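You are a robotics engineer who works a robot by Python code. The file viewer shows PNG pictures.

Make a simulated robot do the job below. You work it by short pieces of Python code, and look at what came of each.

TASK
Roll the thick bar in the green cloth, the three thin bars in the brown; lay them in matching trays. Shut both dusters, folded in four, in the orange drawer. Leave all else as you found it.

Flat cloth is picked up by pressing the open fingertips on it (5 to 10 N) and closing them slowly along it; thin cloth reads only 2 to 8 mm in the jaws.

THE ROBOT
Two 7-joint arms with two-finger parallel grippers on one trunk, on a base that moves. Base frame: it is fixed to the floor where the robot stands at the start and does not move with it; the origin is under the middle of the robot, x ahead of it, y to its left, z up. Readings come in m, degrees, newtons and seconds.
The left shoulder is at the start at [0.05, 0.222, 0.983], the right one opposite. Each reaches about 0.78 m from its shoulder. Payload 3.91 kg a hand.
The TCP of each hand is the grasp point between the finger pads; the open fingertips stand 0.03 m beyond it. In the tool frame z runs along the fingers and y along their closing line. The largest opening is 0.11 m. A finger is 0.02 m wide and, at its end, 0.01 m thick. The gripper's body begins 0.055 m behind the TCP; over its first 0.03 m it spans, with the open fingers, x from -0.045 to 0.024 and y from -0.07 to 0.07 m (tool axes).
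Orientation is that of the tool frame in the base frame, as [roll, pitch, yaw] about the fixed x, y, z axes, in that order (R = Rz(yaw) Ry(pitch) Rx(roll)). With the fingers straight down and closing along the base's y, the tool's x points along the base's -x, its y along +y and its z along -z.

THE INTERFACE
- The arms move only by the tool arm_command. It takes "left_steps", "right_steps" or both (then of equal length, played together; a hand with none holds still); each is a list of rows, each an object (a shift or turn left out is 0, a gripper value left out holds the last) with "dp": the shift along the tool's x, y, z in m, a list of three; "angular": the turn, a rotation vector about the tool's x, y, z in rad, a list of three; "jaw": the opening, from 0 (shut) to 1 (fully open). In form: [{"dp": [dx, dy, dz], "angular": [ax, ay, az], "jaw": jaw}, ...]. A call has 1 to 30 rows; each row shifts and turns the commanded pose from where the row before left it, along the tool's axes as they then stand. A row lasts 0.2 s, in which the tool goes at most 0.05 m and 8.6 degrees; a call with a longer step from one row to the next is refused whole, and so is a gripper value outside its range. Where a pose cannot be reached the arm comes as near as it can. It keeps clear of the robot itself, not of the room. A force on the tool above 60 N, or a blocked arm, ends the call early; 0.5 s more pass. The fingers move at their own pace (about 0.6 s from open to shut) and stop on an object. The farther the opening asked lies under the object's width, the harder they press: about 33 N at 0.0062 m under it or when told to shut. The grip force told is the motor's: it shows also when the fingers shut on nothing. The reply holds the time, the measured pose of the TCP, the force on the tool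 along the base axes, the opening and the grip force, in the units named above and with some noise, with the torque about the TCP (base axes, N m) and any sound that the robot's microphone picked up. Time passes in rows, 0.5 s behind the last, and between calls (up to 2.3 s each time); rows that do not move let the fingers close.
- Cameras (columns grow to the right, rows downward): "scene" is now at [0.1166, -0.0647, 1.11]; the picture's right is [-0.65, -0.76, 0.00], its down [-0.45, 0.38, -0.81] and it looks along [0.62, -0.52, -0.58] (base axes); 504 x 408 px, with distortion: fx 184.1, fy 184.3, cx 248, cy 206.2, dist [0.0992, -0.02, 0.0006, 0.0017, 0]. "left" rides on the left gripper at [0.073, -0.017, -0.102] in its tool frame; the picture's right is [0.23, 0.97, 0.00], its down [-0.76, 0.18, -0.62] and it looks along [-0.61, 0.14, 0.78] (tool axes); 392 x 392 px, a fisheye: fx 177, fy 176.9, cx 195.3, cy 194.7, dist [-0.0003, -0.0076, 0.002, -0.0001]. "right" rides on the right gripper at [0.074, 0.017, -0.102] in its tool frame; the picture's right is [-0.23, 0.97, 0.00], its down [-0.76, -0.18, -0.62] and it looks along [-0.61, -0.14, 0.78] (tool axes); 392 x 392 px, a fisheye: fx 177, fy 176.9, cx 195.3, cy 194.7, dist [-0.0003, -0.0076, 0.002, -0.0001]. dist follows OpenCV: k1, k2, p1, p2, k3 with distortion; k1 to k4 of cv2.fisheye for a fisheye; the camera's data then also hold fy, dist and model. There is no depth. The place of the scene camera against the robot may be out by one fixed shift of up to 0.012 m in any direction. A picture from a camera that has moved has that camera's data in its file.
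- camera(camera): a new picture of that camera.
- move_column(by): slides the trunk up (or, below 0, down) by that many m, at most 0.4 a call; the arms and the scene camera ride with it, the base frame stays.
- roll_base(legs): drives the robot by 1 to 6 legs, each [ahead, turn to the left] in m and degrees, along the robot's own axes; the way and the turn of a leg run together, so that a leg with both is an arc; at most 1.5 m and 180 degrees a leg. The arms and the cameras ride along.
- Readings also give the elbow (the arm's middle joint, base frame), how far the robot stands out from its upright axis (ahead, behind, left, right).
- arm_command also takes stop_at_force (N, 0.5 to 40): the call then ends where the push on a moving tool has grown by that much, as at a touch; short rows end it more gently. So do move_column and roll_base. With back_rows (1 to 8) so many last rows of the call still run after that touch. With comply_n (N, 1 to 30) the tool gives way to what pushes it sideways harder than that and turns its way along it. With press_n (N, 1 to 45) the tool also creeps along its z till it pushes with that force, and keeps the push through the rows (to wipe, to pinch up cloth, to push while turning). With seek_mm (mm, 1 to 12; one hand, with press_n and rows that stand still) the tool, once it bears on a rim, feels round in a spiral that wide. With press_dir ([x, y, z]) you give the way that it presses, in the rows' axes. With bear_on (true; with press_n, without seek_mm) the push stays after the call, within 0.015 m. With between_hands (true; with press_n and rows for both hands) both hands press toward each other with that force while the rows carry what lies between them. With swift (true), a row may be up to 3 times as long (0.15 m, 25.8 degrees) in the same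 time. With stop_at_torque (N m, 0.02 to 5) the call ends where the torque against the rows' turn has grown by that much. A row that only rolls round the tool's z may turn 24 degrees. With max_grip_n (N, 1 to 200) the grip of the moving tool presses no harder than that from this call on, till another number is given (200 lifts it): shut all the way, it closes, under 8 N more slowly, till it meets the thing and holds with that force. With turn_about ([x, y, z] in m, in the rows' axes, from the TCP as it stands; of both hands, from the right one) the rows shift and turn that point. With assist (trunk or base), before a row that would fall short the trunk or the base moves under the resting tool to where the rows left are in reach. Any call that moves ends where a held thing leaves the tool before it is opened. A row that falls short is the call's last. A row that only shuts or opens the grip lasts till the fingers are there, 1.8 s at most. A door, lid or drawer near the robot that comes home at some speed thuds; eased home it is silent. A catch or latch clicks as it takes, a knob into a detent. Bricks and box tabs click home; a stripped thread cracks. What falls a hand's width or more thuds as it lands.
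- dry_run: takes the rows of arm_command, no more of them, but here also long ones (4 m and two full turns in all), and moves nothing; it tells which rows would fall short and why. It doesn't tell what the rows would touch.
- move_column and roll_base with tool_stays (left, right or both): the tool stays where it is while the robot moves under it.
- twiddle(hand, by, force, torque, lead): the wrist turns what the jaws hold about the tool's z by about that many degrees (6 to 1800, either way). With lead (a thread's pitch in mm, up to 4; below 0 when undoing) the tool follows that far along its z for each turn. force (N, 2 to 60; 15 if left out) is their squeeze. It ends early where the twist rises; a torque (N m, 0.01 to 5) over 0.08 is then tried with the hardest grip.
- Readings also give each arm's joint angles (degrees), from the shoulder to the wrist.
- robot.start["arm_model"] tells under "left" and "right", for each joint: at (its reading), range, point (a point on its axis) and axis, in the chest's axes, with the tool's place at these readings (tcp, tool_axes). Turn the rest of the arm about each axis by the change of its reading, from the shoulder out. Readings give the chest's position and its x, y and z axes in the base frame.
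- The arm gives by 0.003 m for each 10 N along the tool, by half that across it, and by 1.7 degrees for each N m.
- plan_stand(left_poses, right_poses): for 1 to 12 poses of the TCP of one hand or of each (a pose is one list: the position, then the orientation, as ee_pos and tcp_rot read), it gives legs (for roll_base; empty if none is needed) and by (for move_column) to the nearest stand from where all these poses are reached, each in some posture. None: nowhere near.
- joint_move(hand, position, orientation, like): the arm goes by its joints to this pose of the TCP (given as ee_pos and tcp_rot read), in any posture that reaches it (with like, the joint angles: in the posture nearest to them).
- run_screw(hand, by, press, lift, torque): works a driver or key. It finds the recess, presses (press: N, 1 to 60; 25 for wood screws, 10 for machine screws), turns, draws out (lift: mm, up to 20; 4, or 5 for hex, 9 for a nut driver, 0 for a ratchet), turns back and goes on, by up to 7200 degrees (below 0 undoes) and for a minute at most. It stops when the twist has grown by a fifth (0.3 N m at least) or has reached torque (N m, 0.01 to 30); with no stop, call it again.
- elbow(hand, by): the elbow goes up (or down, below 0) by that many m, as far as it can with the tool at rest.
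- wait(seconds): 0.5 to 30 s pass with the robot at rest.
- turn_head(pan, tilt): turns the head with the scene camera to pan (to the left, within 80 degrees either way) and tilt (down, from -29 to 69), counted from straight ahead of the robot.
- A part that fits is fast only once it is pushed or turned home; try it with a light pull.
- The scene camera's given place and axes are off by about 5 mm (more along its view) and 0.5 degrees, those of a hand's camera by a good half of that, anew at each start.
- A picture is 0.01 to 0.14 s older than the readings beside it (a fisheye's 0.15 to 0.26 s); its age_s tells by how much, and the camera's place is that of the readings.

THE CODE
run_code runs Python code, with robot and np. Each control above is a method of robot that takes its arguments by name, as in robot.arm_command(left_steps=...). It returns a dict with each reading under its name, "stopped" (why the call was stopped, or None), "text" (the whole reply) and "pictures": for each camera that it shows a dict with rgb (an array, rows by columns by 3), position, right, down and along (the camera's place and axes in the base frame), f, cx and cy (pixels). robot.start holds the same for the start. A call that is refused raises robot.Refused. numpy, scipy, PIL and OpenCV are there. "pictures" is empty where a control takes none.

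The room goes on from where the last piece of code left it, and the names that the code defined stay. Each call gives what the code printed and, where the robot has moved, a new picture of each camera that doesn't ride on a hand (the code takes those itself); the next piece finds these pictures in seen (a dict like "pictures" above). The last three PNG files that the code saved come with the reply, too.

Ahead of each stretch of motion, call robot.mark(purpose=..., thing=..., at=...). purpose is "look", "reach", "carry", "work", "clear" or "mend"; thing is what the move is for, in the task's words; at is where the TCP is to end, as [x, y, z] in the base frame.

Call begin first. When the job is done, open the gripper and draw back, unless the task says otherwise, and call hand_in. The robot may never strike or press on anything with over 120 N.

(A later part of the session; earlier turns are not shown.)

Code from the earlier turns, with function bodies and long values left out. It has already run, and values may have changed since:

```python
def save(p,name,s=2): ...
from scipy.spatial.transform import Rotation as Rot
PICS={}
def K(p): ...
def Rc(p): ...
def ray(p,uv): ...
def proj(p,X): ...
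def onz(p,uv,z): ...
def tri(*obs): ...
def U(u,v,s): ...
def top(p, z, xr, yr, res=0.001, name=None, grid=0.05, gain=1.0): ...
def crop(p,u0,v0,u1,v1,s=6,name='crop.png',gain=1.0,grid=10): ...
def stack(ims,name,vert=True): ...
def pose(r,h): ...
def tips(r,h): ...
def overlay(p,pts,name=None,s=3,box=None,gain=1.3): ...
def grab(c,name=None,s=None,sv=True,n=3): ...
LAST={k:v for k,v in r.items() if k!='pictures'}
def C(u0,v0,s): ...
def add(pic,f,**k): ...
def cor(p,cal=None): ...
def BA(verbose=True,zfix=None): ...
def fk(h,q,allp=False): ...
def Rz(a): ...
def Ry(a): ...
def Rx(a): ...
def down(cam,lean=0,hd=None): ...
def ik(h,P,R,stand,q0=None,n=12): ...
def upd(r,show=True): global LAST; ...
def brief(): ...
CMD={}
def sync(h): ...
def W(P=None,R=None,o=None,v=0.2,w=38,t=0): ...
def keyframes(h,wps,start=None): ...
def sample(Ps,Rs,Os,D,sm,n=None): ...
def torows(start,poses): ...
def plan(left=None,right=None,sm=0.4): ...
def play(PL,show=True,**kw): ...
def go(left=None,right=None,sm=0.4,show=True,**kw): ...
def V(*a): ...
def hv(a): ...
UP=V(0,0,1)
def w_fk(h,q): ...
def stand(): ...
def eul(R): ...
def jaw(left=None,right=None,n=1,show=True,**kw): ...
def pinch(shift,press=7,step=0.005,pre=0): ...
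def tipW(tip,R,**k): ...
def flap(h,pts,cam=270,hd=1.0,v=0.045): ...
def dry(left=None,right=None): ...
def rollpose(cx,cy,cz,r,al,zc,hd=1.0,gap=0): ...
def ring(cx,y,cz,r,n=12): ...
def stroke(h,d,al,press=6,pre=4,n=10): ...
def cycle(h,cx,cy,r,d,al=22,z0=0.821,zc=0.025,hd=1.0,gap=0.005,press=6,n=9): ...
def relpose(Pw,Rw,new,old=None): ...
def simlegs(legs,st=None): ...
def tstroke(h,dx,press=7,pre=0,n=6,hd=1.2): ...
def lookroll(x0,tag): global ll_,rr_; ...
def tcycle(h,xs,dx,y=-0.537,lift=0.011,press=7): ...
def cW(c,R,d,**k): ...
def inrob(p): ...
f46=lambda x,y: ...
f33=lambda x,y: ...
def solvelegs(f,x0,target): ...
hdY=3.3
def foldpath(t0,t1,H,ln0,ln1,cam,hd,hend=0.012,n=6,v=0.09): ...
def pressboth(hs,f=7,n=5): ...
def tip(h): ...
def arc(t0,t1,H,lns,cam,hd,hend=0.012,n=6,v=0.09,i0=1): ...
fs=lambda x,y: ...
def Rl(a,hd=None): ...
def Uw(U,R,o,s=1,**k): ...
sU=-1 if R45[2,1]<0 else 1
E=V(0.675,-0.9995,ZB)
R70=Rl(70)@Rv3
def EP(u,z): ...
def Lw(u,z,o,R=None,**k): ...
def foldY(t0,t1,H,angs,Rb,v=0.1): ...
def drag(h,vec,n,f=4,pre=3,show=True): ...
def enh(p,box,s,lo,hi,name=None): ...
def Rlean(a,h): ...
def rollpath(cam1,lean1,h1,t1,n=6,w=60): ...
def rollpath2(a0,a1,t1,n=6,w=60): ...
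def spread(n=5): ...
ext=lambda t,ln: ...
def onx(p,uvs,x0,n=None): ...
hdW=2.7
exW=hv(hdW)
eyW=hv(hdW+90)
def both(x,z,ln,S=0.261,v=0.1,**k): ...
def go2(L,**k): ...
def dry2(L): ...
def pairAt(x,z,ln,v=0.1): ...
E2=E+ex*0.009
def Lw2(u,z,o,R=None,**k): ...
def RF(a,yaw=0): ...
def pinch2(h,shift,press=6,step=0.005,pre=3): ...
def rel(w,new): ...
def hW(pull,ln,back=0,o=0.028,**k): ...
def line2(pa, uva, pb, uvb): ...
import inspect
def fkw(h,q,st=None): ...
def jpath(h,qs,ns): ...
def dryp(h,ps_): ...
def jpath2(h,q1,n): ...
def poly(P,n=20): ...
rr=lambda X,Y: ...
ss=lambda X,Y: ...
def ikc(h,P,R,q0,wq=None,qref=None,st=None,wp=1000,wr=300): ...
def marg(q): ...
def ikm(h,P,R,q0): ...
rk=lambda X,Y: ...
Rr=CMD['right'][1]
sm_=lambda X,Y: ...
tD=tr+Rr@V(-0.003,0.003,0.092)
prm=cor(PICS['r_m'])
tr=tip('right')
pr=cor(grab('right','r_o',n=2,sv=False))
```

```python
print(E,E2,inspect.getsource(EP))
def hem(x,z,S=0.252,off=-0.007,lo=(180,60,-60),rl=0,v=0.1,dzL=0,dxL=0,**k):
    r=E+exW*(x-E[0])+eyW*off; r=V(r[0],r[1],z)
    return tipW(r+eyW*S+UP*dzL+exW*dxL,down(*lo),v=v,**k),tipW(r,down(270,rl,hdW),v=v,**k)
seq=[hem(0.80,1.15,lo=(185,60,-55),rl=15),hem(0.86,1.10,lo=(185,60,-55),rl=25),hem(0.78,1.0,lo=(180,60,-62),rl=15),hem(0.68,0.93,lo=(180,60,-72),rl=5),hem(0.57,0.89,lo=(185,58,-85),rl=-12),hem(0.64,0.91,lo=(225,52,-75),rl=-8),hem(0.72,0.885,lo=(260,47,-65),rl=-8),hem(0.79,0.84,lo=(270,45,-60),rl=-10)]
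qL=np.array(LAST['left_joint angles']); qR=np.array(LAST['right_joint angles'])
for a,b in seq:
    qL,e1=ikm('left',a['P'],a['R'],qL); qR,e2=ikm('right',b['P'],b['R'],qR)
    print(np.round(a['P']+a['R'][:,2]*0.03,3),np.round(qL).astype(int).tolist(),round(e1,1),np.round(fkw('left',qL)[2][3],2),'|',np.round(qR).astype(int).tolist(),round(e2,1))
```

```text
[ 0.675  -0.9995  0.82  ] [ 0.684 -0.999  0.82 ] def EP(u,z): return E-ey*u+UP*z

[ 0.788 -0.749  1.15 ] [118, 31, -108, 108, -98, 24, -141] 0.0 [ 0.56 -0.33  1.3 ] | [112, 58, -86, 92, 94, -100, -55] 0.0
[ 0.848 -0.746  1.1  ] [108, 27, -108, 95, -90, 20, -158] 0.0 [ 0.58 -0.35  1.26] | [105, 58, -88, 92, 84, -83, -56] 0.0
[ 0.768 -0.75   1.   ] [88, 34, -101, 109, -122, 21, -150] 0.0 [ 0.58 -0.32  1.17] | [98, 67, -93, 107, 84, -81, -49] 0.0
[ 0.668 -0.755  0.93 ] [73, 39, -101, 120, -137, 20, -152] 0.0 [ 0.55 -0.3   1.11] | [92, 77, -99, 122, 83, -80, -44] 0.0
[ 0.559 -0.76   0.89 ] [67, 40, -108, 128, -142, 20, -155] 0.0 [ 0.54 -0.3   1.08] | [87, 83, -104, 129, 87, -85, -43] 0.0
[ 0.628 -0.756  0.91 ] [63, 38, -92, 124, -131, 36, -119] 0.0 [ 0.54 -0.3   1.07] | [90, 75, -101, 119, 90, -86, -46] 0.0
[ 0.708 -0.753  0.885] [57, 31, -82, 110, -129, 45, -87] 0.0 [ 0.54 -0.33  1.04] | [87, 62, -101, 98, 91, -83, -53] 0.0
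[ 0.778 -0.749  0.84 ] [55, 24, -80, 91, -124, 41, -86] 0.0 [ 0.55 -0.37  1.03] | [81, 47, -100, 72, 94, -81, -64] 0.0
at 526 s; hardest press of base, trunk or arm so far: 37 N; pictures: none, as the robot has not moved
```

```python
a3,b3=hem(0.79,1.165,S=0.250,lo=(185,57,-52),rl=15,v=0.1)
L=[tipW(V(0.685,-0.755,1.245),down(187,57,-60),v=0.1),tipW(V(0.735,-0.75,1.22),down(186,57,-56),v=0.1),a3]
Rr_=[tipW(V(0.68,-0.865,1.06),Rz(28)@Rl(56)@down(270,3,hdY),v=0.1,w=30),tipW(V(0.74,-0.955,1.14),Rz(12)@Rl(26)@down(270,9,hdY),v=0.1,w=30),b3]
PL=plan(left=L,right=Rr_,sm=0.5)
def dryPL(PL):
    rows={h+'_steps':[{k:v for k,v in r.items() if k!='jaw'} for r in torows(CMD[h],p)] for h,p in PL.items()}
    n=len(next(iter(rows.values())))
    if n>30: rows={h+'_steps':[{k:v for k,v in r.items() if k!='jaw'} for r in torows(CMD[h],p[(n+1)%2::2])] for h,p in PL.items()}
    t=robot.dry_run(**rows)['text']; print(n,t); return t.startswith('every row')
print(np.round([np.linalg.norm(a[0]+a[1][:,2]*0.03-b[0]-b[1][:,2]*0.03) for a,b in zip(PL['left'],PL['right'])],3))
if dryPL(PL):
    robot.mark(purpose='work',thing='white duster',at=b3['P'].tolist())
    play(PL)
```

```text
[0.261 0.256 0.247 0.239 0.231 0.225 0.219 0.214 0.21  0.206 0.205 0.207 0.21  0.215 0.22  0.226 0.233 0.242 0.247 0.25 ]
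20 every row is in reach
t 530.6 stopped: None base [0.2926, -0.7074, 3.3] chest 1.1822
  left [0.762, -0.7317, 1.181] [-172.6, 56.9, 137.1] F [1.2, 1.9, -2.7] open 0.0019 grip 32.8 q [133, 25, -120, 110, -92, 18, -132] elb [0.531, -0.3629, 1.365]
  right [0.7827, -1.0009, 1.1944] [-165.4, 0.0, -87.1] F [-0.8, 1.8, 0.2] open 0.0079 grip 29.2 q [109, 57, -78, 92, 93, -106, -55] elb [0.532, -1.158, 1.243]
  >> left joints allow a turn about the tool's z of: [40.0, -310.0]
  >> right joints allow a turn about the tool's z of: [220.0, -110.0]
  >> hardest press of base, trunk or arm so far: 37 N
  >> stops so far: 2, the hardest at 67 N
at 531 s; hardest press of base, trunk or arm so far: 37 N; pictures: scene
```

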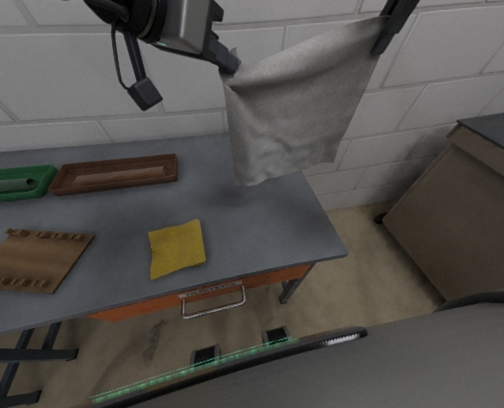

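```python
grab('scene',n=2)
ps=cor(grab('scene','s_p',n=6,sv=False)); pr=cor(grab('right','r_p',n=3,sv=False)); pl=cor(grab('left','l_p',n=3,sv=False))
crop(ps,205,0,410,200,6,'c.png',1.6)
a=crop(pr,110,60,290,240,4,None,1.2); b=crop(pl,110,0,290,220,4,None,1.3)
stack([a,b],'d.png',False)
```

```text
at 533 s; hardest press of base, trunk or arm so far: 37 N; pictures: c.png, d.png
```

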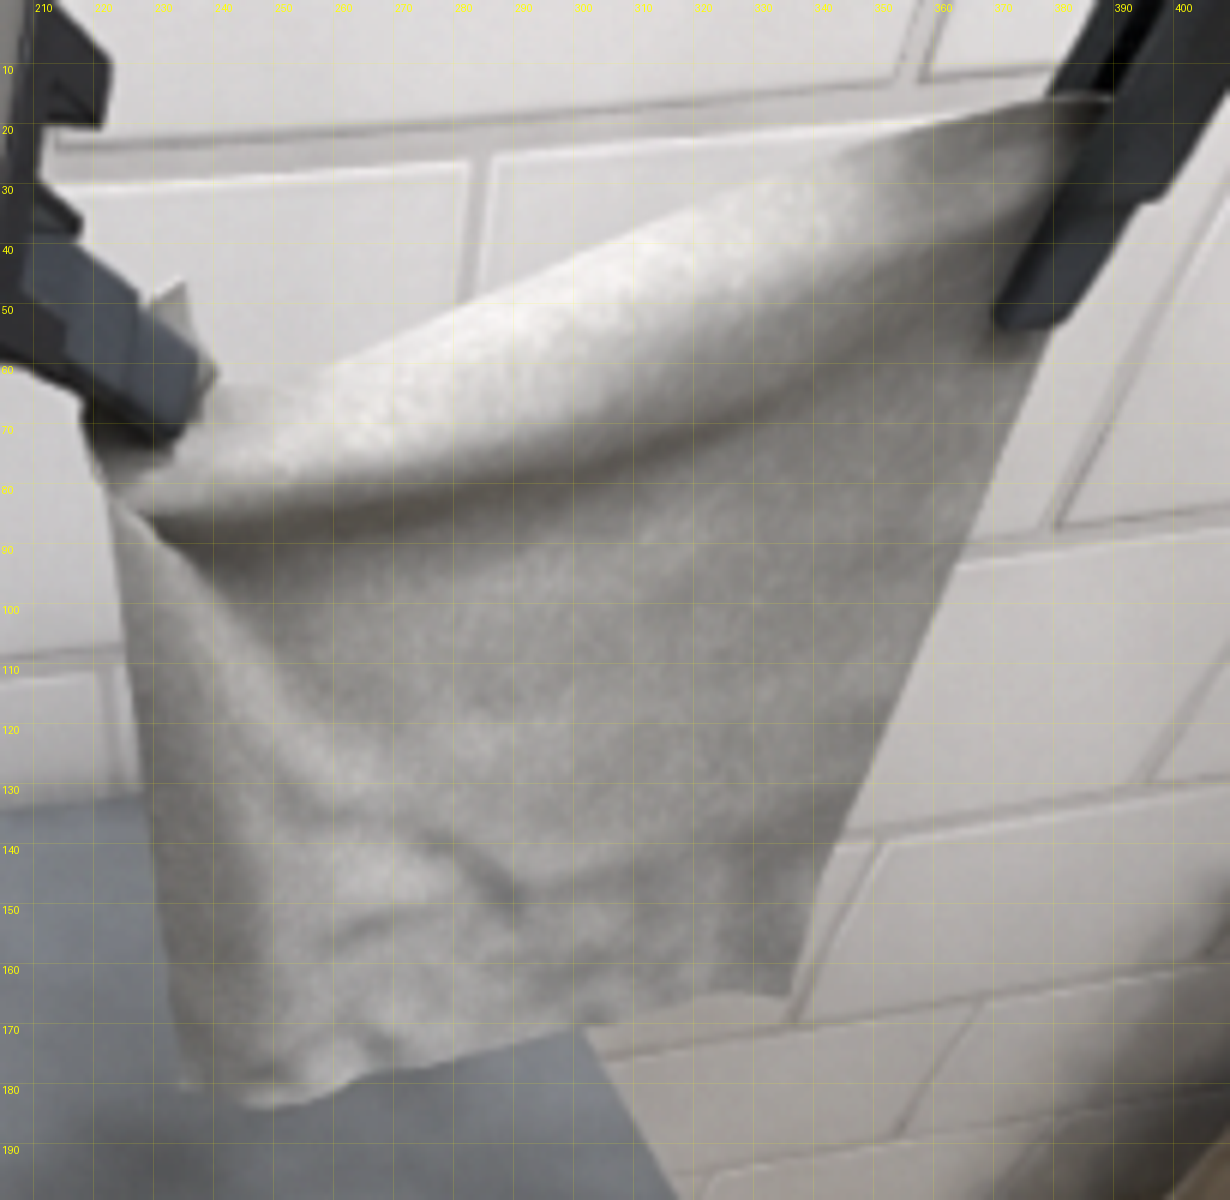

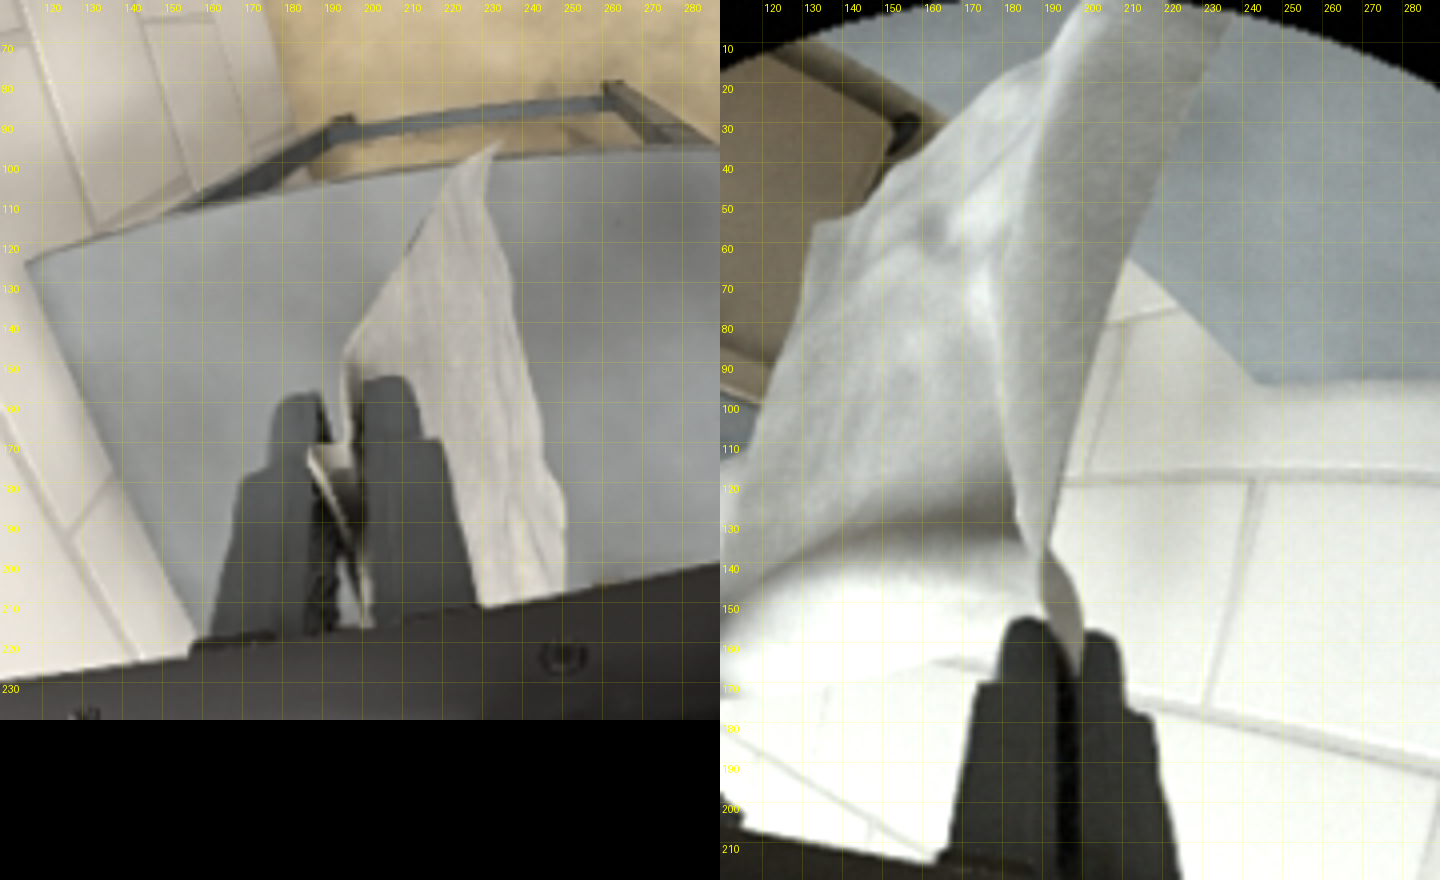

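```python
X,r=tri((ps,(336.5,165.5)),(pr,(234,96)),(pl,(131,56))); print('C',X,r,tip('right')-X)
def onplane(p,uv,P0,n):
    d=ray(p,uv)[0]; t=((np.array(P0)-p['position'])@n)/(d@n); return p['position']+d*t
for x in (0.77,0.79,0.81,0.83):
    print(x,'B',onplane(ps,(234.5,181.5),V(x,-0.75,0),exW),'low',onplane(ps,(249,184),V(x,-0.75,0),exW))
print('hemR',onplane(ps,(385,15),tip('right'),exW)-tip('right'),'A',onplane(ps,(235,46.5),tip('left'),exW)-tip('left'))
for uv in ((230,10),(215,60),(200,110)):
    best=min(((np.linalg.norm(tri((pl,uv),(ps,s))[1][0]),tuple(s)) for s in poly([(223,85),(228,135),(234.5,181.5)],30)))
    print(uv,best[0],tri((pl,uv),(ps,best[1]))[0])
print(tip('left'),tip('right'))
```

```text
C [ 0.7664 -1.0218  0.9312] [array([ 0.1, -0.8]), array([ 1.7, -0.7]), array([ 1.1, -0.2])] [0.0238 0.0207 0.2338]
0.77 B [ 0.7695 -0.7391  0.9099] low [ 0.7714 -0.7801  0.8915]
0.79 B [ 0.7895 -0.7402  0.8898] low [ 0.7916 -0.7834  0.8705]
0.81 B [ 0.8096 -0.7412  0.8698] low [ 0.8117 -0.7867  0.8494]
0.83 B [ 0.8296 -0.7423  0.8497] low [ 0.8319 -0.79    0.8284]
hemR [-0.0004  0.0079  0.0396] A [ 0.0003 -0.0068  0.0203]
(230, 10) 0.1 [ 0.7498 -0.7356  0.9953]
(215, 60) 0.7280109889280517 [ 0.7503 -0.7333  1.079 ]
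(200, 110) 0.1 [ 0.7504 -0.733   1.128 ]
[ 0.7784 -0.7514  1.165 ] [ 0.7902 -1.0011  1.165 ]
at 533 s; hardest press of base, trunk or arm so far: 37 N; pictures: none, as the robot has not moved
```

```python
def hem2(xL,zL,ang,lo,rl,S=0.252,off=-0.007,dl=0.036,v=0.1):
    # ang: direction of the sheet at the hands, from the bench toward the held hem (90 = up, 180 = toward the robot)
    dx,dz=dl*np.cos(np.radians(ang)),dl*np.sin(np.radians(ang))
    return hem(xL-dx,zL-dz,S,off,lo,rl,v,dz,dx)
seq=[hem2(0.865,1.128,90,(185,57,-52),24,v=0.08),hem2(0.85,1.085,92,(184,57,-53),24,v=0.07),hem2(0.80,1.03,105,(182,57,-58),18),hem2(0.69,0.95,128,(181,56,-68),6),hem2(0.552,0.895,155,(185,55,-82),-12,v=0.09)]
PL=plan(left=[a for a,b in seq],right=[b for a,b in seq],sm=0.5)
if dryPL(PL):
    robot.mark(purpose='work',thing='white duster',at=seq[-1][1]['P'].tolist())
    play(PL)
    ps=cor(grab('scene','s_q',n=4,sv=False)); top(ps,0.823,(0.5,0.92),(-1.10,-0.60),0.0005,'c.png',gain=1.6)
```

```text
31 every row is in reach
t 540.7 stopped: None base [0.2926, -0.7074, 3.3] chest 1.1834
  left [0.5373, -0.737, 0.9117] [-173.4, 54.7, 106.4] F [0.0, -1.2, -2.4] open 0.0019 grip 33.1 q [65, 39, -107, 134, -154, 30, -142] elb [0.538, -0.3, 1.075]
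  right [0.5897, -1.0104, 0.9102] [167.5, 0.2, -87.2] F [-0.1, 2.9, -0.2] open 0.0065 grip 23.7 q [76, 80, -94, 126, 87, -85, -44] elb [0.438, -1.212, 1.165]
  >> left joints allow a turn about the tool's z of: [40.0, -310.0]
  >> right joints allow a turn about the tool's z of: [210.0, -120.0]
  >> hardest press of base, trunk or arm so far: 37 N
  >> stops so far: 2, the hardest at 67 N
at 541 s; hardest press of base, trunk or arm so far: 37 N; pictures: scene, c.png
```

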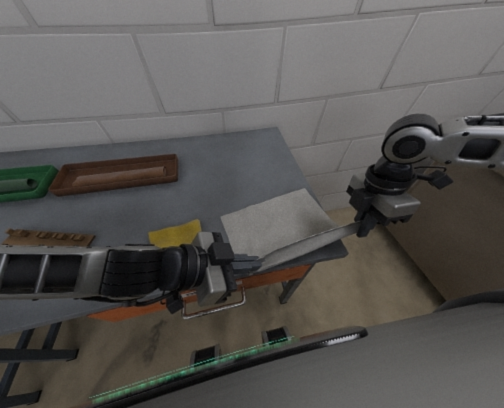

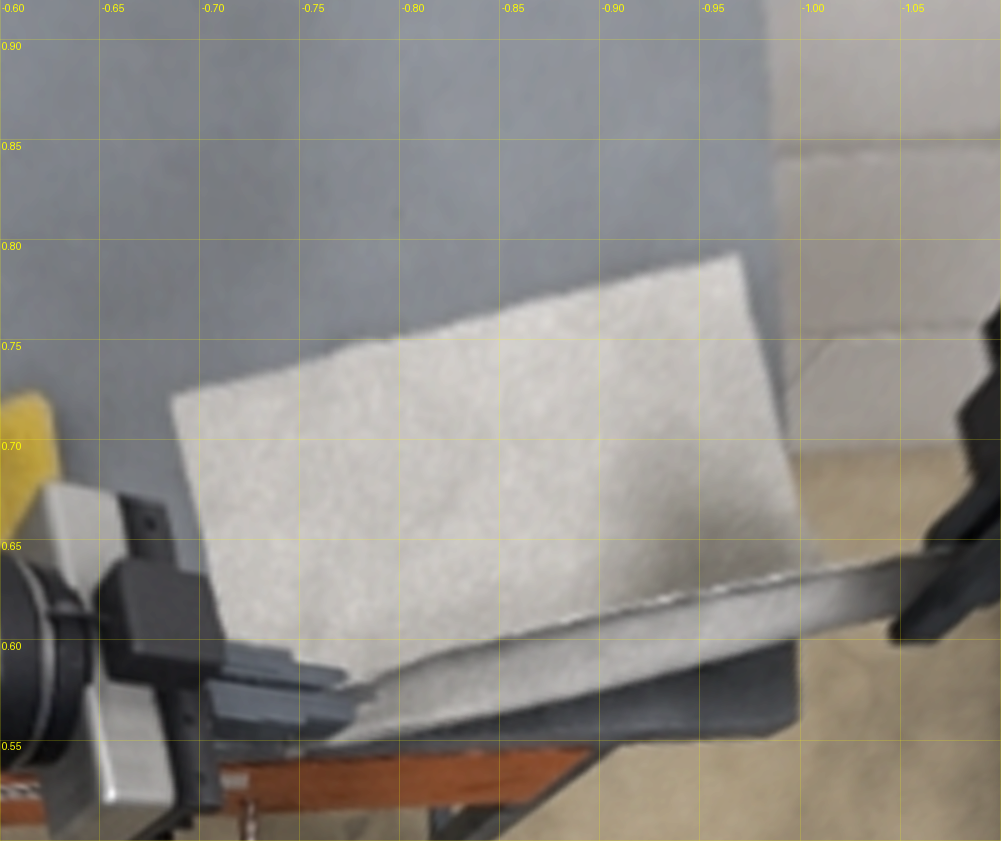

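```python
tl,tr=tip('left'),tip('right')
a=tipW(tl+V(0.0,-0.016,0),CMD['left'][1],v=0.05); b=tipW(tr+V(-0.055,-0.020,0.004),down(270,-20,hdW),v=0.06)
PL=plan(left=[a],right=[b],sm=0.4)
if dryPL(PL):
    robot.mark(purpose='work',thing='white duster',at=b['P'].tolist())
    play(PL)
    ps=cor(grab('scene','s_q',n=4,sv=False)); top(ps,0.823,(0.48,0.85),(-1.10,-0.60),0.0005,'c.png',gain=1.6)
```

```text
7 every row is in reach
t 542.7 stopped: None base [0.2926, -0.7074, 3.3] chest 1.1834
  left [0.5372, -0.7531, 0.9118] [-173.4, 54.6, 106.5] F [0.2, 1.1, -3.1] open 0.0019 grip 32.8 q [64, 35, -106, 132, -154, 33, -141] elb [0.546, -0.316, 1.067]
  right [0.5392, -1.031, 0.9138] [159.8, 0.1, -87.0] F [0.9, 2.3, -1.0] open 0.0062 grip 23.7 q [74, 86, -94, 129, 90, -90, -47] elb [0.405, -1.221, 1.171]
  >> left joints allow a turn about the tool's z of: [40.0, -270.0]
  >> right joints allow a turn about the tool's z of: [220.0, -120.0]
  >> hardest press of base, trunk or arm so far: 37 N
  >> stops so far: 2, the hardest at 67 N
at 543 s; hardest press of base, trunk or arm so far: 37 N; pictures: scene, c.png
```

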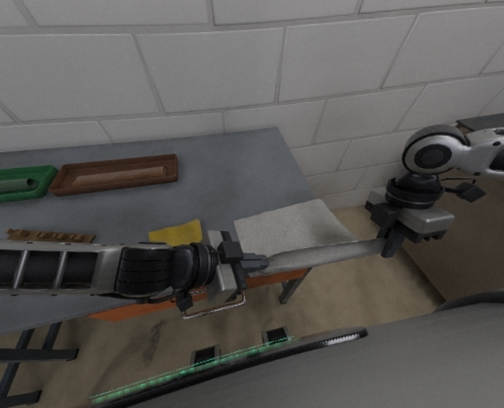

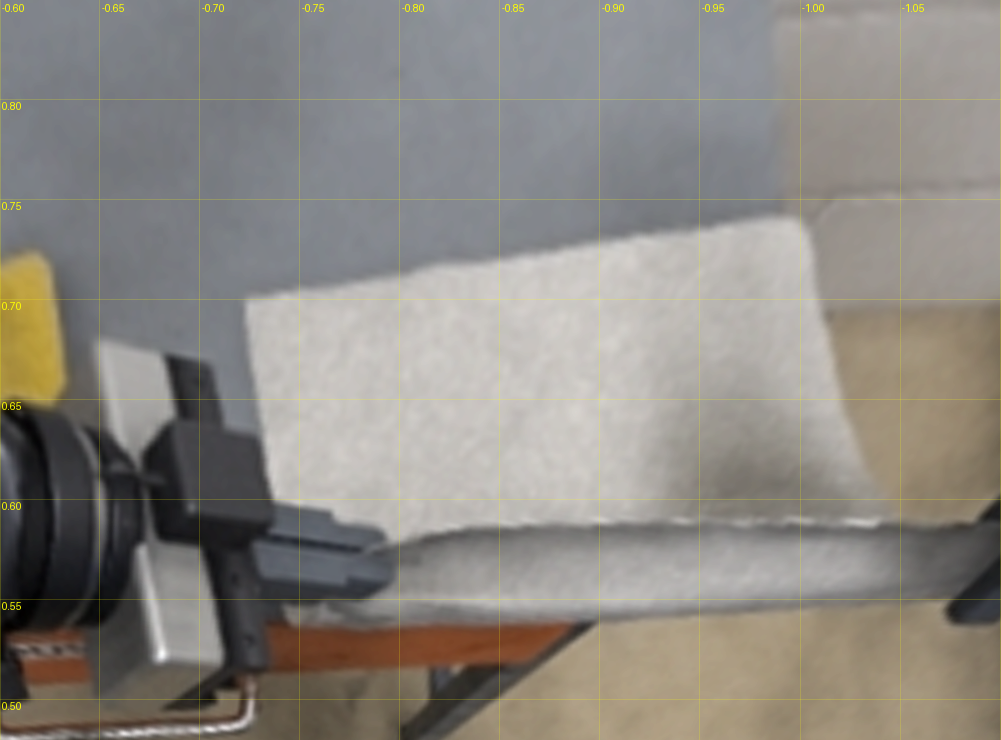

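```python
L=[tipW(V(0.60,-0.764,0.915),down(222,50,-72),v=0.07,w=30),tipW(V(0.66,-0.751,0.888),down(258,43,-61),v=0.07,w=30),tipW(V(0.697,-0.743,0.840),down(270,40,-55),v=0.06,w=30)]
Rr_=[tipW(V(0.59,-1.016,0.895),down(270,-22,5),v=0.07),tipW(V(0.655,-1.002,0.872),down(270,-27,7),v=0.07),tipW(V(0.696,-0.995,0.835),down(270,-30,8),v=0.06)]
PL=plan(left=L,right=Rr_,sm=0.5)
print(np.round([np.linalg.norm(a[0]+a[1][:,2]*0.03-b[0]-b[1][:,2]*0.03) for a,b in zip(PL['left'],PL['right'])],3))
if dryPL(PL):
    robot.mark(purpose='work',thing='white duster',at=Rr_[-1]['P'].tolist())
    play(PL)
    ps=cor(grab('scene','s_r',n=4,sv=False)); top(ps,0.828,(0.50,0.82),(-1.10,-0.62),0.0005,'c.png',gain=1.6)
    pr=cor(grab('right','r_r',n=2,sv=False)); pl=cor(grab('left','l_r',n=2,sv=False))
    stack([crop(pl,80,20,320,240,3,None,1.1),crop(pr,80,20,320,240,3,None,1.1)],'d.png',False)
```

```text
[0.255 0.254 0.254 0.254 0.254 0.253 0.253 0.253 0.253 0.253 0.252 0.252 0.252 0.252 0.252 0.252 0.252 0.252 0.252 0.252 0.252 0.252 0.252]
23 every row is in reach
t 547.8 stopped: None base [0.2926, -0.7074, 3.3] chest 1.1821
  left [0.6862, -0.728, 0.863] [-140.0, 0.2, -145.1] F [0.2, 0.7, -0.8] open 0.0019 grip 33.2 q [44, 27, -74, 111, -144, 59, -69] elb [0.517, -0.357, 0.988]
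  right [0.7095, -0.9927, 0.8619] [149.6, -0.1, -81.7] F [0.5, -0.3, -0.2] open 0.006 grip 22.3 q [76, 47, -98, 78, 98, -97, -64] elb [0.573, -1.12, 1.126]
  >> left joints allow a turn about the tool's z of: [180.0, -160.0]
  >> right joints allow a turn about the tool's z of: [240.0, -100.0]
  >> hardest press of base, trunk or arm so far: 37 N
  >> stops so far: 2, the hardest at 67 N
at 548 s; hardest press of base, trunk or arm so far: 37 N; pictures: scene, c.png, d.png
```

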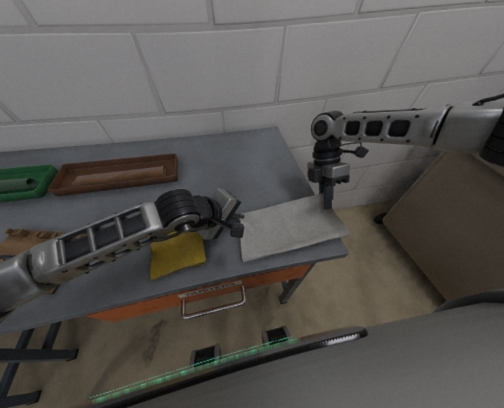

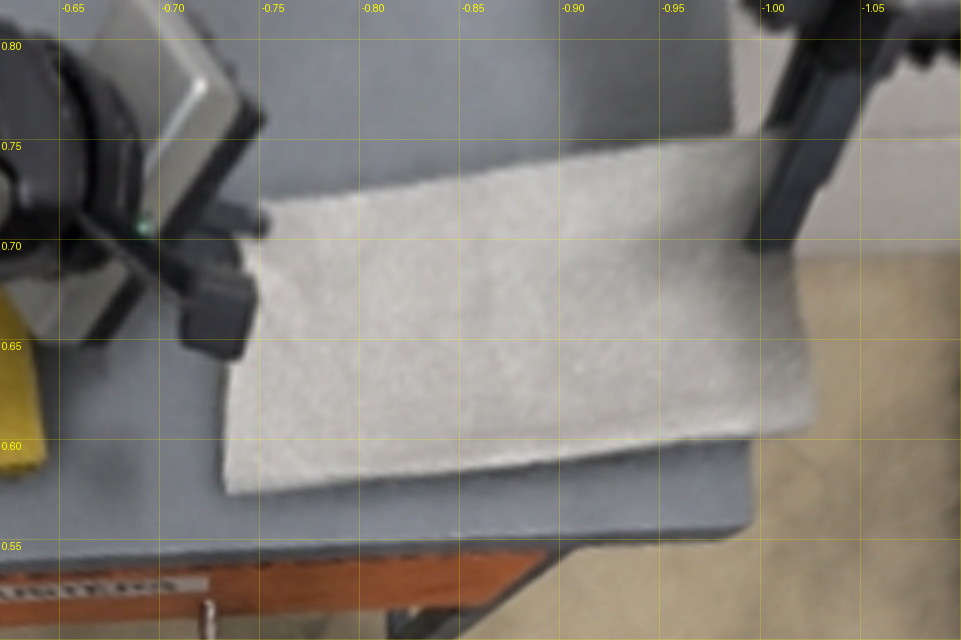

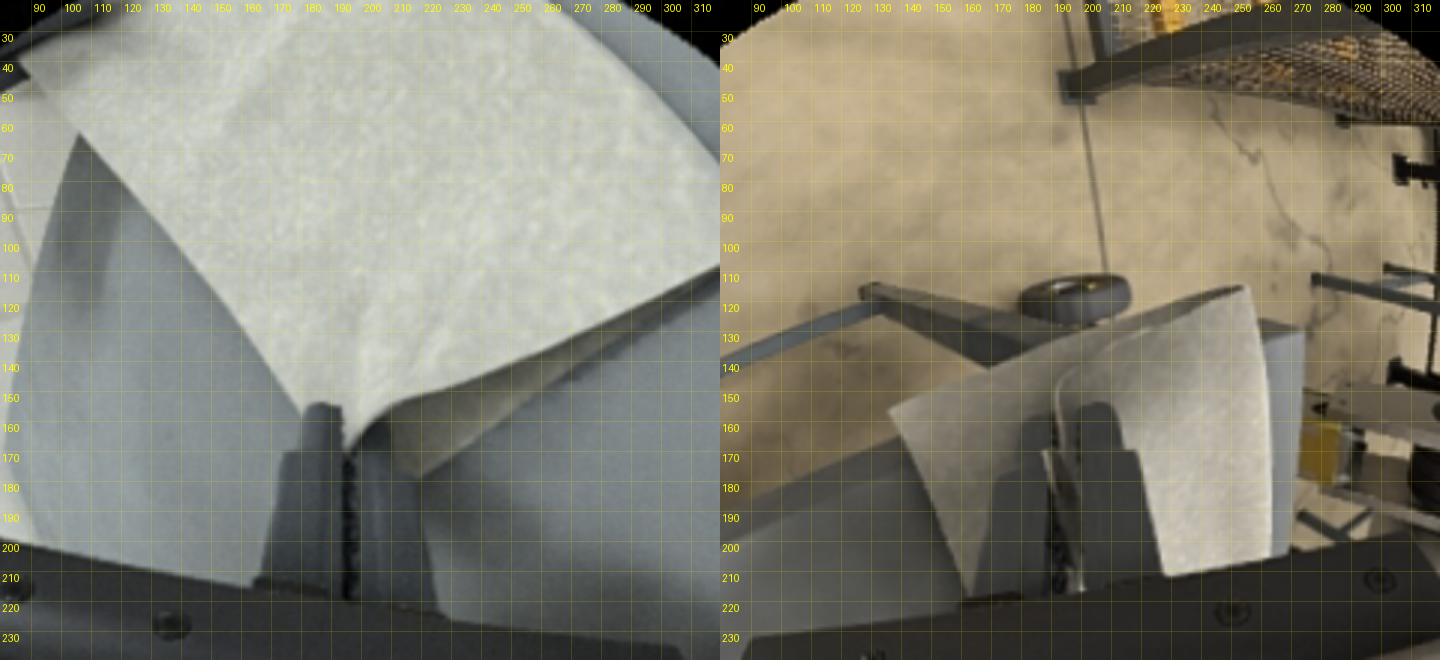

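```python
print(R70,sU,Rot.from_matrix(R70@(Rl(70)@down(180,0,hdY)).T).magnitude())
RL_=CMD['left'][1]; RR_=CMD['right'][1]; tl,tr=tip('left'),tip('right')
yl=RL_[:,1]*np.sign(RL_[2,1])   # toward the upper finger
hL=hv(-55); x8=hv(8)
L=[tipW(tl+yl*0.015,RL_,o=0.032,t=0.6),tipW(tl+yl*0.015-hL*0.035+UP*0.014,RL_,v=0.06),tipW(tl+yl*0.015-hL*0.07+UP*0.07,down(270,32,-45),v=0.12)]
Rr_=[tipW(tr+x8*0.013+UP*0.007,RR_,o=0.036,t=0.6),tipW(tr+x8*0.05+UP*0.018,RR_,v=0.06),tipW(tr+x8*0.07+UP*0.07+V(0,-0.02,0),down(262,-20,8),v=0.12)]
PL=plan(left=L,right=Rr_,sm=0.3)
if dryPL(PL):
    robot.mark(purpose='clear',thing='white duster',at=Rr_[-1]['P'].tolist())
    play(PL)
    ps=cor(grab('scene','s_s',n=4,sv=False)); top(ps,0.828,(0.50,0.82),(-1.10,-0.45),0.0005,'c.png',gain=1.6)
    pr=cor(grab('right','r_s',n=2,sv=False)); pl=cor(grab('left','l_s',n=2,sv=False))
    stack([crop(pl,80,20,320,240,3,None,1.1),crop(pr,80,20,320,240,3,None,1.1)],'d.png',False)
```

```text
[[-0.9983 -0.0197 -0.0541]
 [-0.0576  0.3415  0.9381]
 [ 0.      0.9397 -0.342 ]] 1 0.0
11 every row is in reach
t 550.4 stopped: None base [0.2926, -0.7074, 3.3] chest 1.181
  left [0.6519, -0.684, 0.945] [-147.7, 0.2, -135.1] F [-1.2, 0.4, -2.1] open 0.0319 grip 0.0 q [51, 30, -68, 128, -137, 84, -54] elb [0.534, -0.341, 1.018]
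  right [0.7745, -1.0038, 0.934] [160.1, -2.6, -89.5] F [1.0, 1.3, -0.3] open 0.036 grip 0.0 q [85, 46, -95, 72, 97, -99, -61] elb [0.582, -1.117, 1.16]
  >> left joints allow a turn about the tool's z of: [200.0, -260.0]
  >> right joints allow a turn about the tool's z of: [230.0, -110.0]
  >> hardest press of base, trunk or arm so far: 37 N
  >> stops so far: 2, the hardest at 67 N
at 550 s; hardest press of base, trunk or arm so far: 37 N; pictures: scene, c.png, d.png
```

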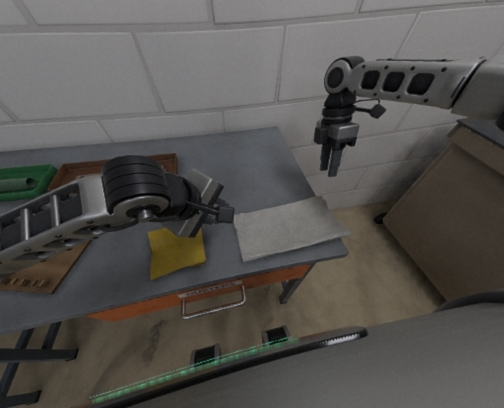

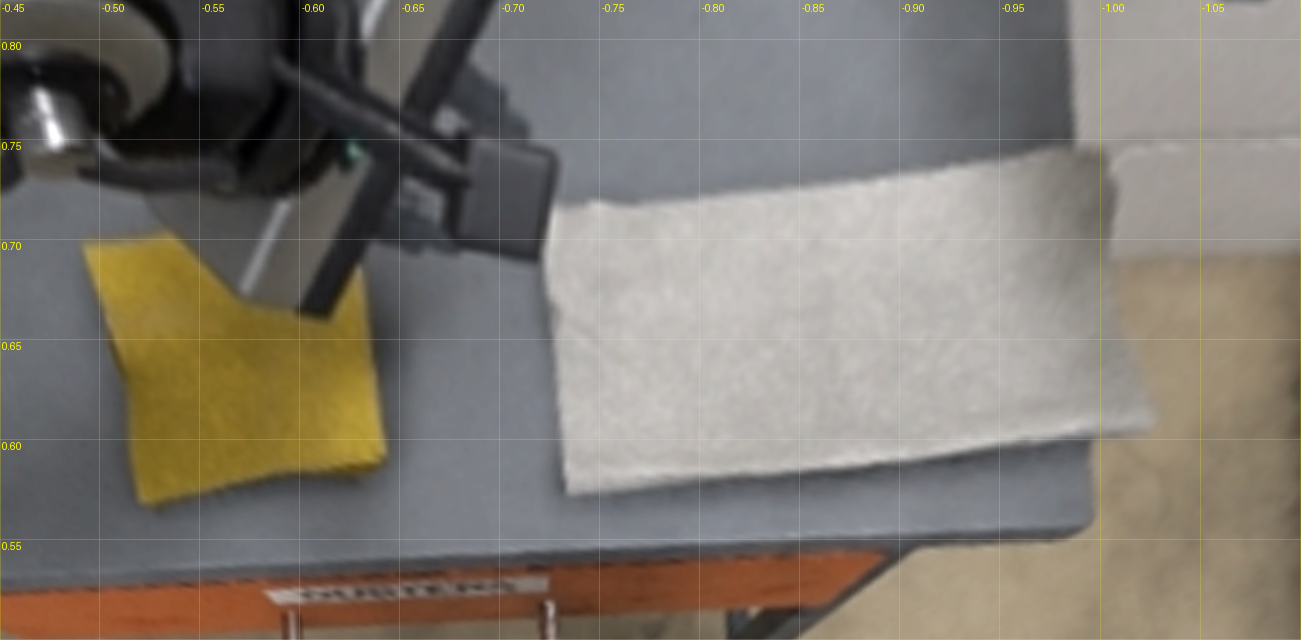

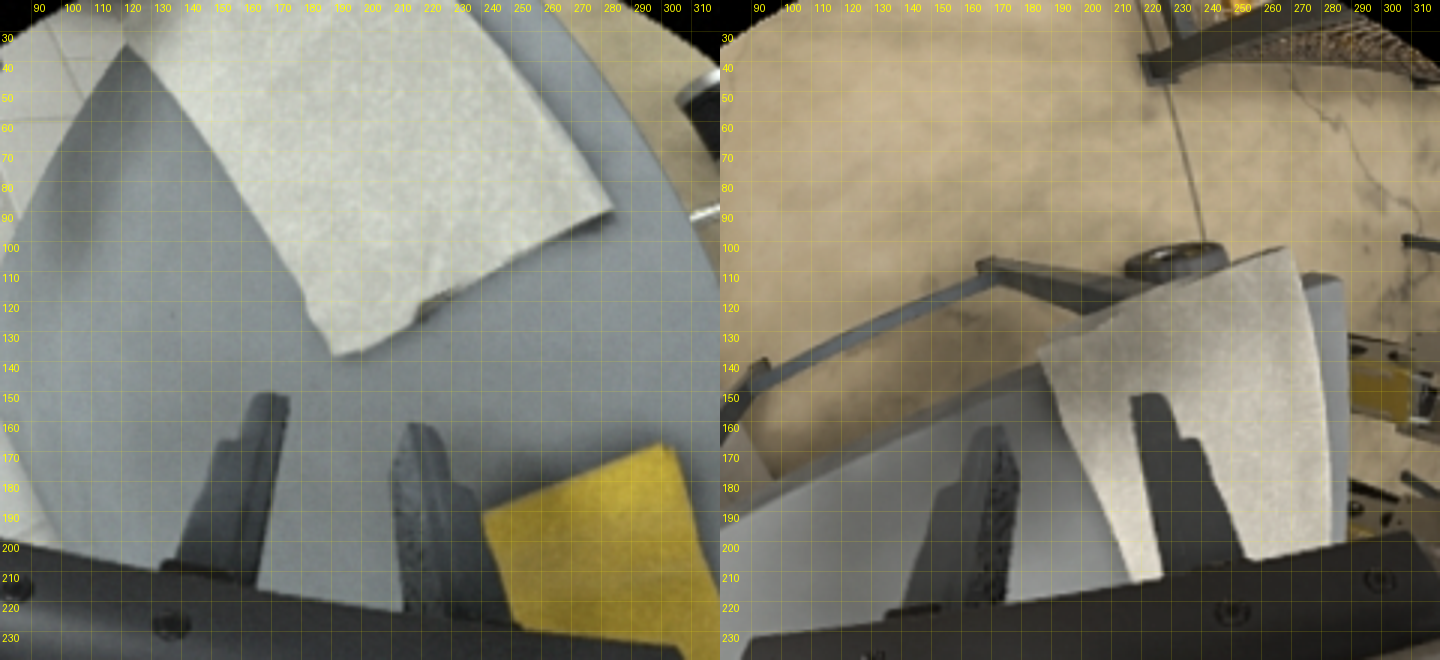

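```python
pr=cor(grab('right','r_s',n=6,sv=False))
a=top(pr,0.82,(0.55,0.80),(-1.06,-0.92),0.00025,None,grid=0.02,gain=1.1)
b=crop(pr,175,90,295,160,8,None,1.1)
stack([a,b],'c.png',False); print(pr['position'])
```

```text
[ 0.7953 -1.0742  1.0429]
at 550 s; hardest press of base, trunk or arm so far: 37 N; pictures: c.png
```

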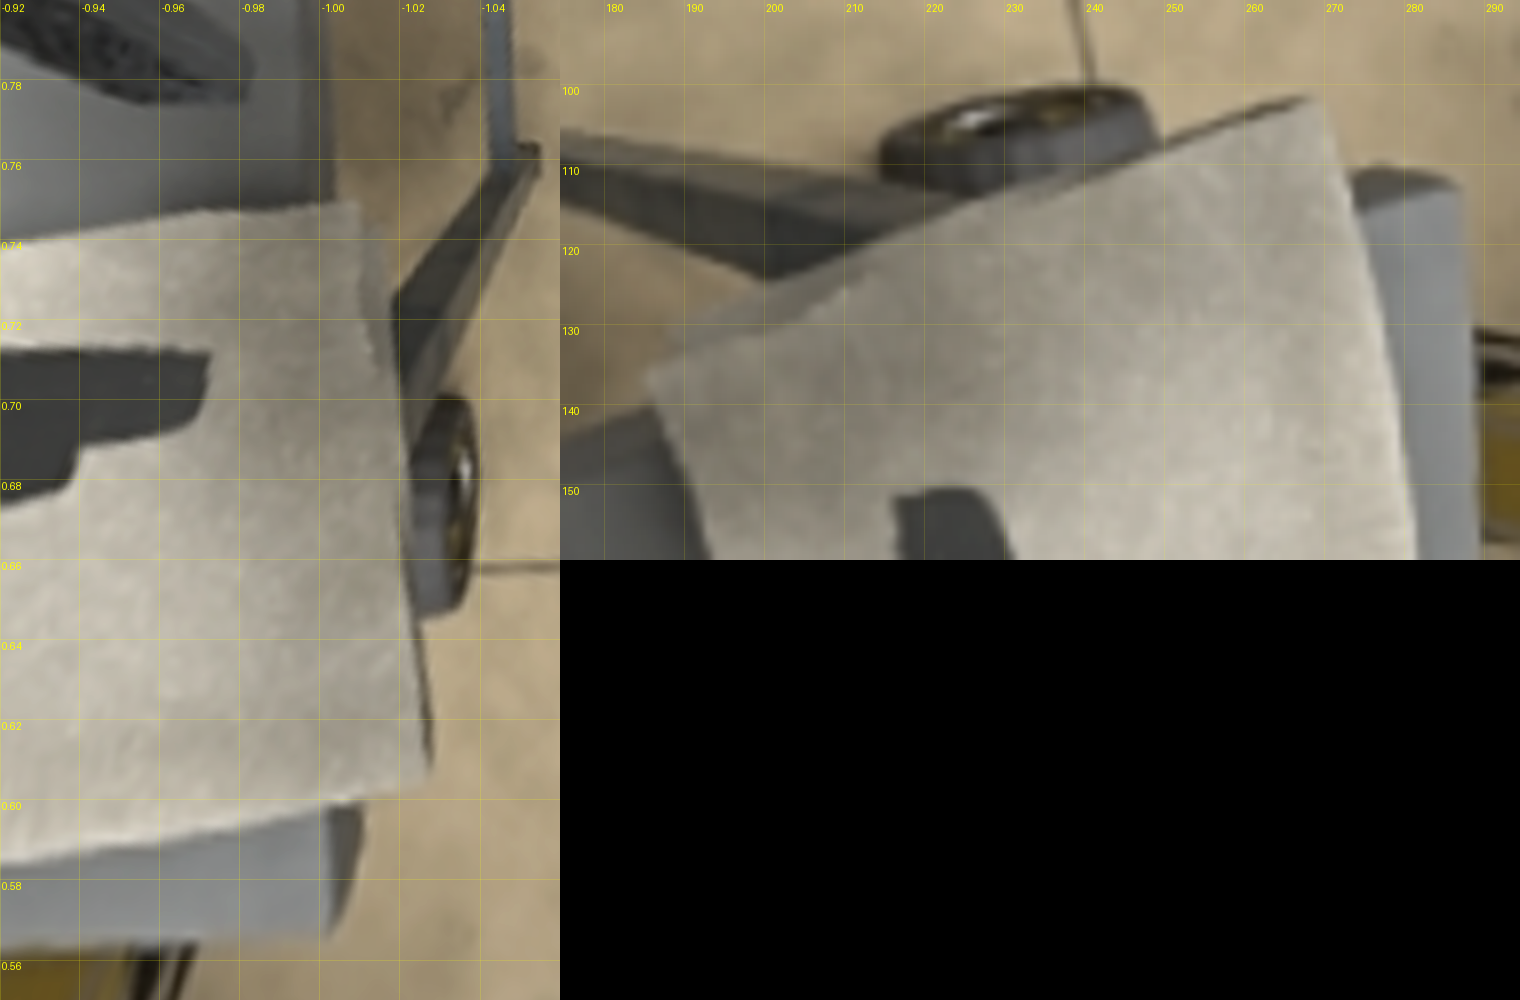

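```python
ps=cor(grab('scene','s_s',n=12,sv=False)); pl=cor(grab('left','l_s',n=6,sv=False))
a=crop(ps,135,215,225,300,9,None,1.7); b=top(pl,0.82,(0.50,0.76),(-0.72,-0.46),0.00034,None,grid=0.02,gain=1.1)
stack([a,b],'c.png',False)
print([k for k in PICS if k[0] in 'lr'][-60:])
```

```text
['l58', 'r59', 'l59', 'l1', 'l4', 'l5', 'l7', 'r15', 'r16', 'r20', 'l21', 'l23', 'l24', 'l25', 'l30b', 'r42', 'r43', 'r44', 'r45', 'r49b', 'r50b', 'l50b', 'l51b', 'l52b', 'r52b', 'l53b', 'r54b', 'l54b', 'l55b', 'r55b', 'l56b', 'l_a', 'r_a', 'r_b', 'l_c', 'r_c', 'l_d', 'r_d', 'l_e', 'l_f', 'r_g', 'l_g', 'r_h', 'l_h', 'r_i', 'l_i', 'r_j', 'l_j', 'r_k', 'l_k', 'r_m', 'l_m', 'r_n', 'r_o', 'r_p', 'l_p', 'r_r', 'l_r', 'r_s', 'l_s']
at 550 s; hardest press of base, trunk or arm so far: 37 N; pictures: c.png
```

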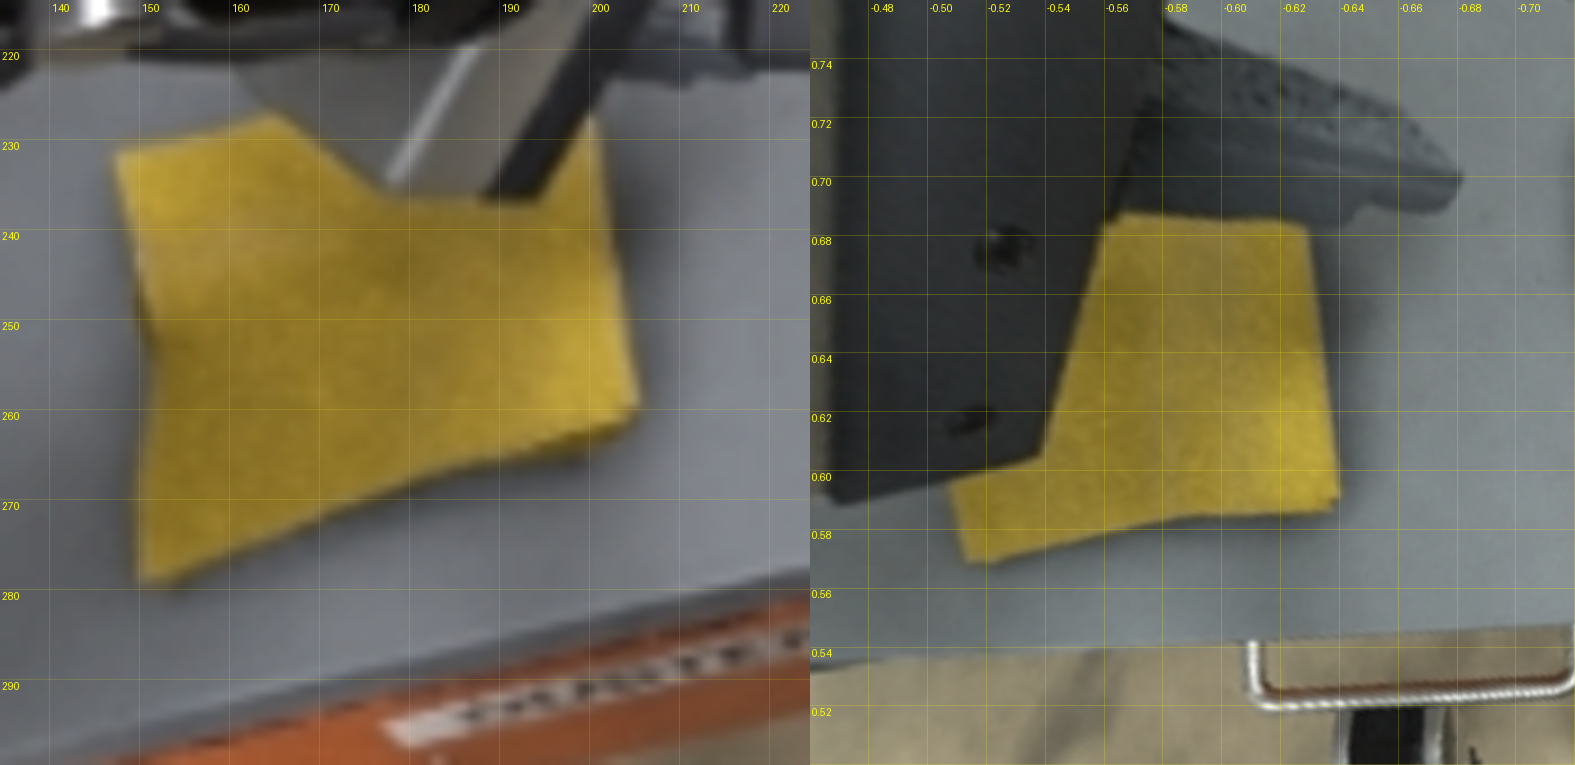

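```python
E2=E+exW*0.002
RLd=Rl(-25)@down(270,0,hdY)
L=[tipW(V(0.668,-0.60,0.90),Rl(-25)@down(270,8,hdY-8),o=0.045,v=0.12),tipW(V(0.667,-0.567,0.875),RLd,v=0.12),tipW(V(0.667,-0.567,0.842),RLd,v=0.06)]
Rr_=[tipW(V(0.73,-1.055,0.90),Rl(28)@down(222,-8,hdY),o=0.066,v=0.15,w=42),Lw2(0.06,-0.012,0.066,Rl(60)@down(188,0,hdY),v=0.15,w=42),Lw2(0.04,-0.031,0.066,v=0.08)]
PL=plan(left=L,right=Rr_,sm=0.4)
lo=[]
for P,R,o in PL['right']:
    pts=[P+R@V(x,y,z) for x in(-.01,.01) for y in (-o/2-.01,o/2+.01) for z in (0.03,)]+[P+R@V(x,y,-0.055) for x in(-.045,.024) for y in (-.07,.07)]
    lo.append(min(max(-(p-E)@eyW-0.024,p[2]-0.83) for p in pts))
print(np.round(lo,3))
if dryPL(PL) and min(lo)>0.005:
    robot.mark(purpose='reach',thing='yellow duster',at=L[-1]['P'].tolist())
    play(PL)
    pr=cor(grab('right','r_t',n=3,sv=False)); pl=cor(grab('left','l_t',n=2,sv=False))
    stack([crop(pl,80,20,320,240,3,None,1.1),crop(pr,80,20,320,240,3,None,1.1)],'d.png',False)
```

```text
[0.065 0.064 0.061 0.059 0.056 0.053 0.053 0.052 0.051 0.049 0.047 0.044 0.039 0.034 0.026 0.021 0.019]
17 every row is in reach
t 554.2 stopped: None base [0.2926, -0.7074, 3.3] chest 1.182
  left [0.6666, -0.555, 0.8686] [-179.5, -25.0, -87.0] F [-2.0, 0.0, -0.3] open 0.0449 grip 0.0 q [37, 46, -52, 112, -108, 78, -40] elb [0.457, -0.272, 1.015]
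  right [0.6792, -1.0561, 0.8315] [110.0, -0.5, -176.5] F [4.8, -4.0, -2.0] open 0.066 grip 0.2 q [41, 64, -77, 55, 158, -87, -39] elb [0.468, -1.179, 1.072]
  >> left joints allow a turn about the tool's z of: [130.0, -230.0]
  >> right joints allow a turn about the tool's z of: [210.0, -140.0]
  >> hardest press of base, trunk or arm so far: 37 N
  >> stops so far: 2, the hardest at 67 N
at 554 s; hardest press of base, trunk or arm so far: 37 N; pictures: scene, d.png
```

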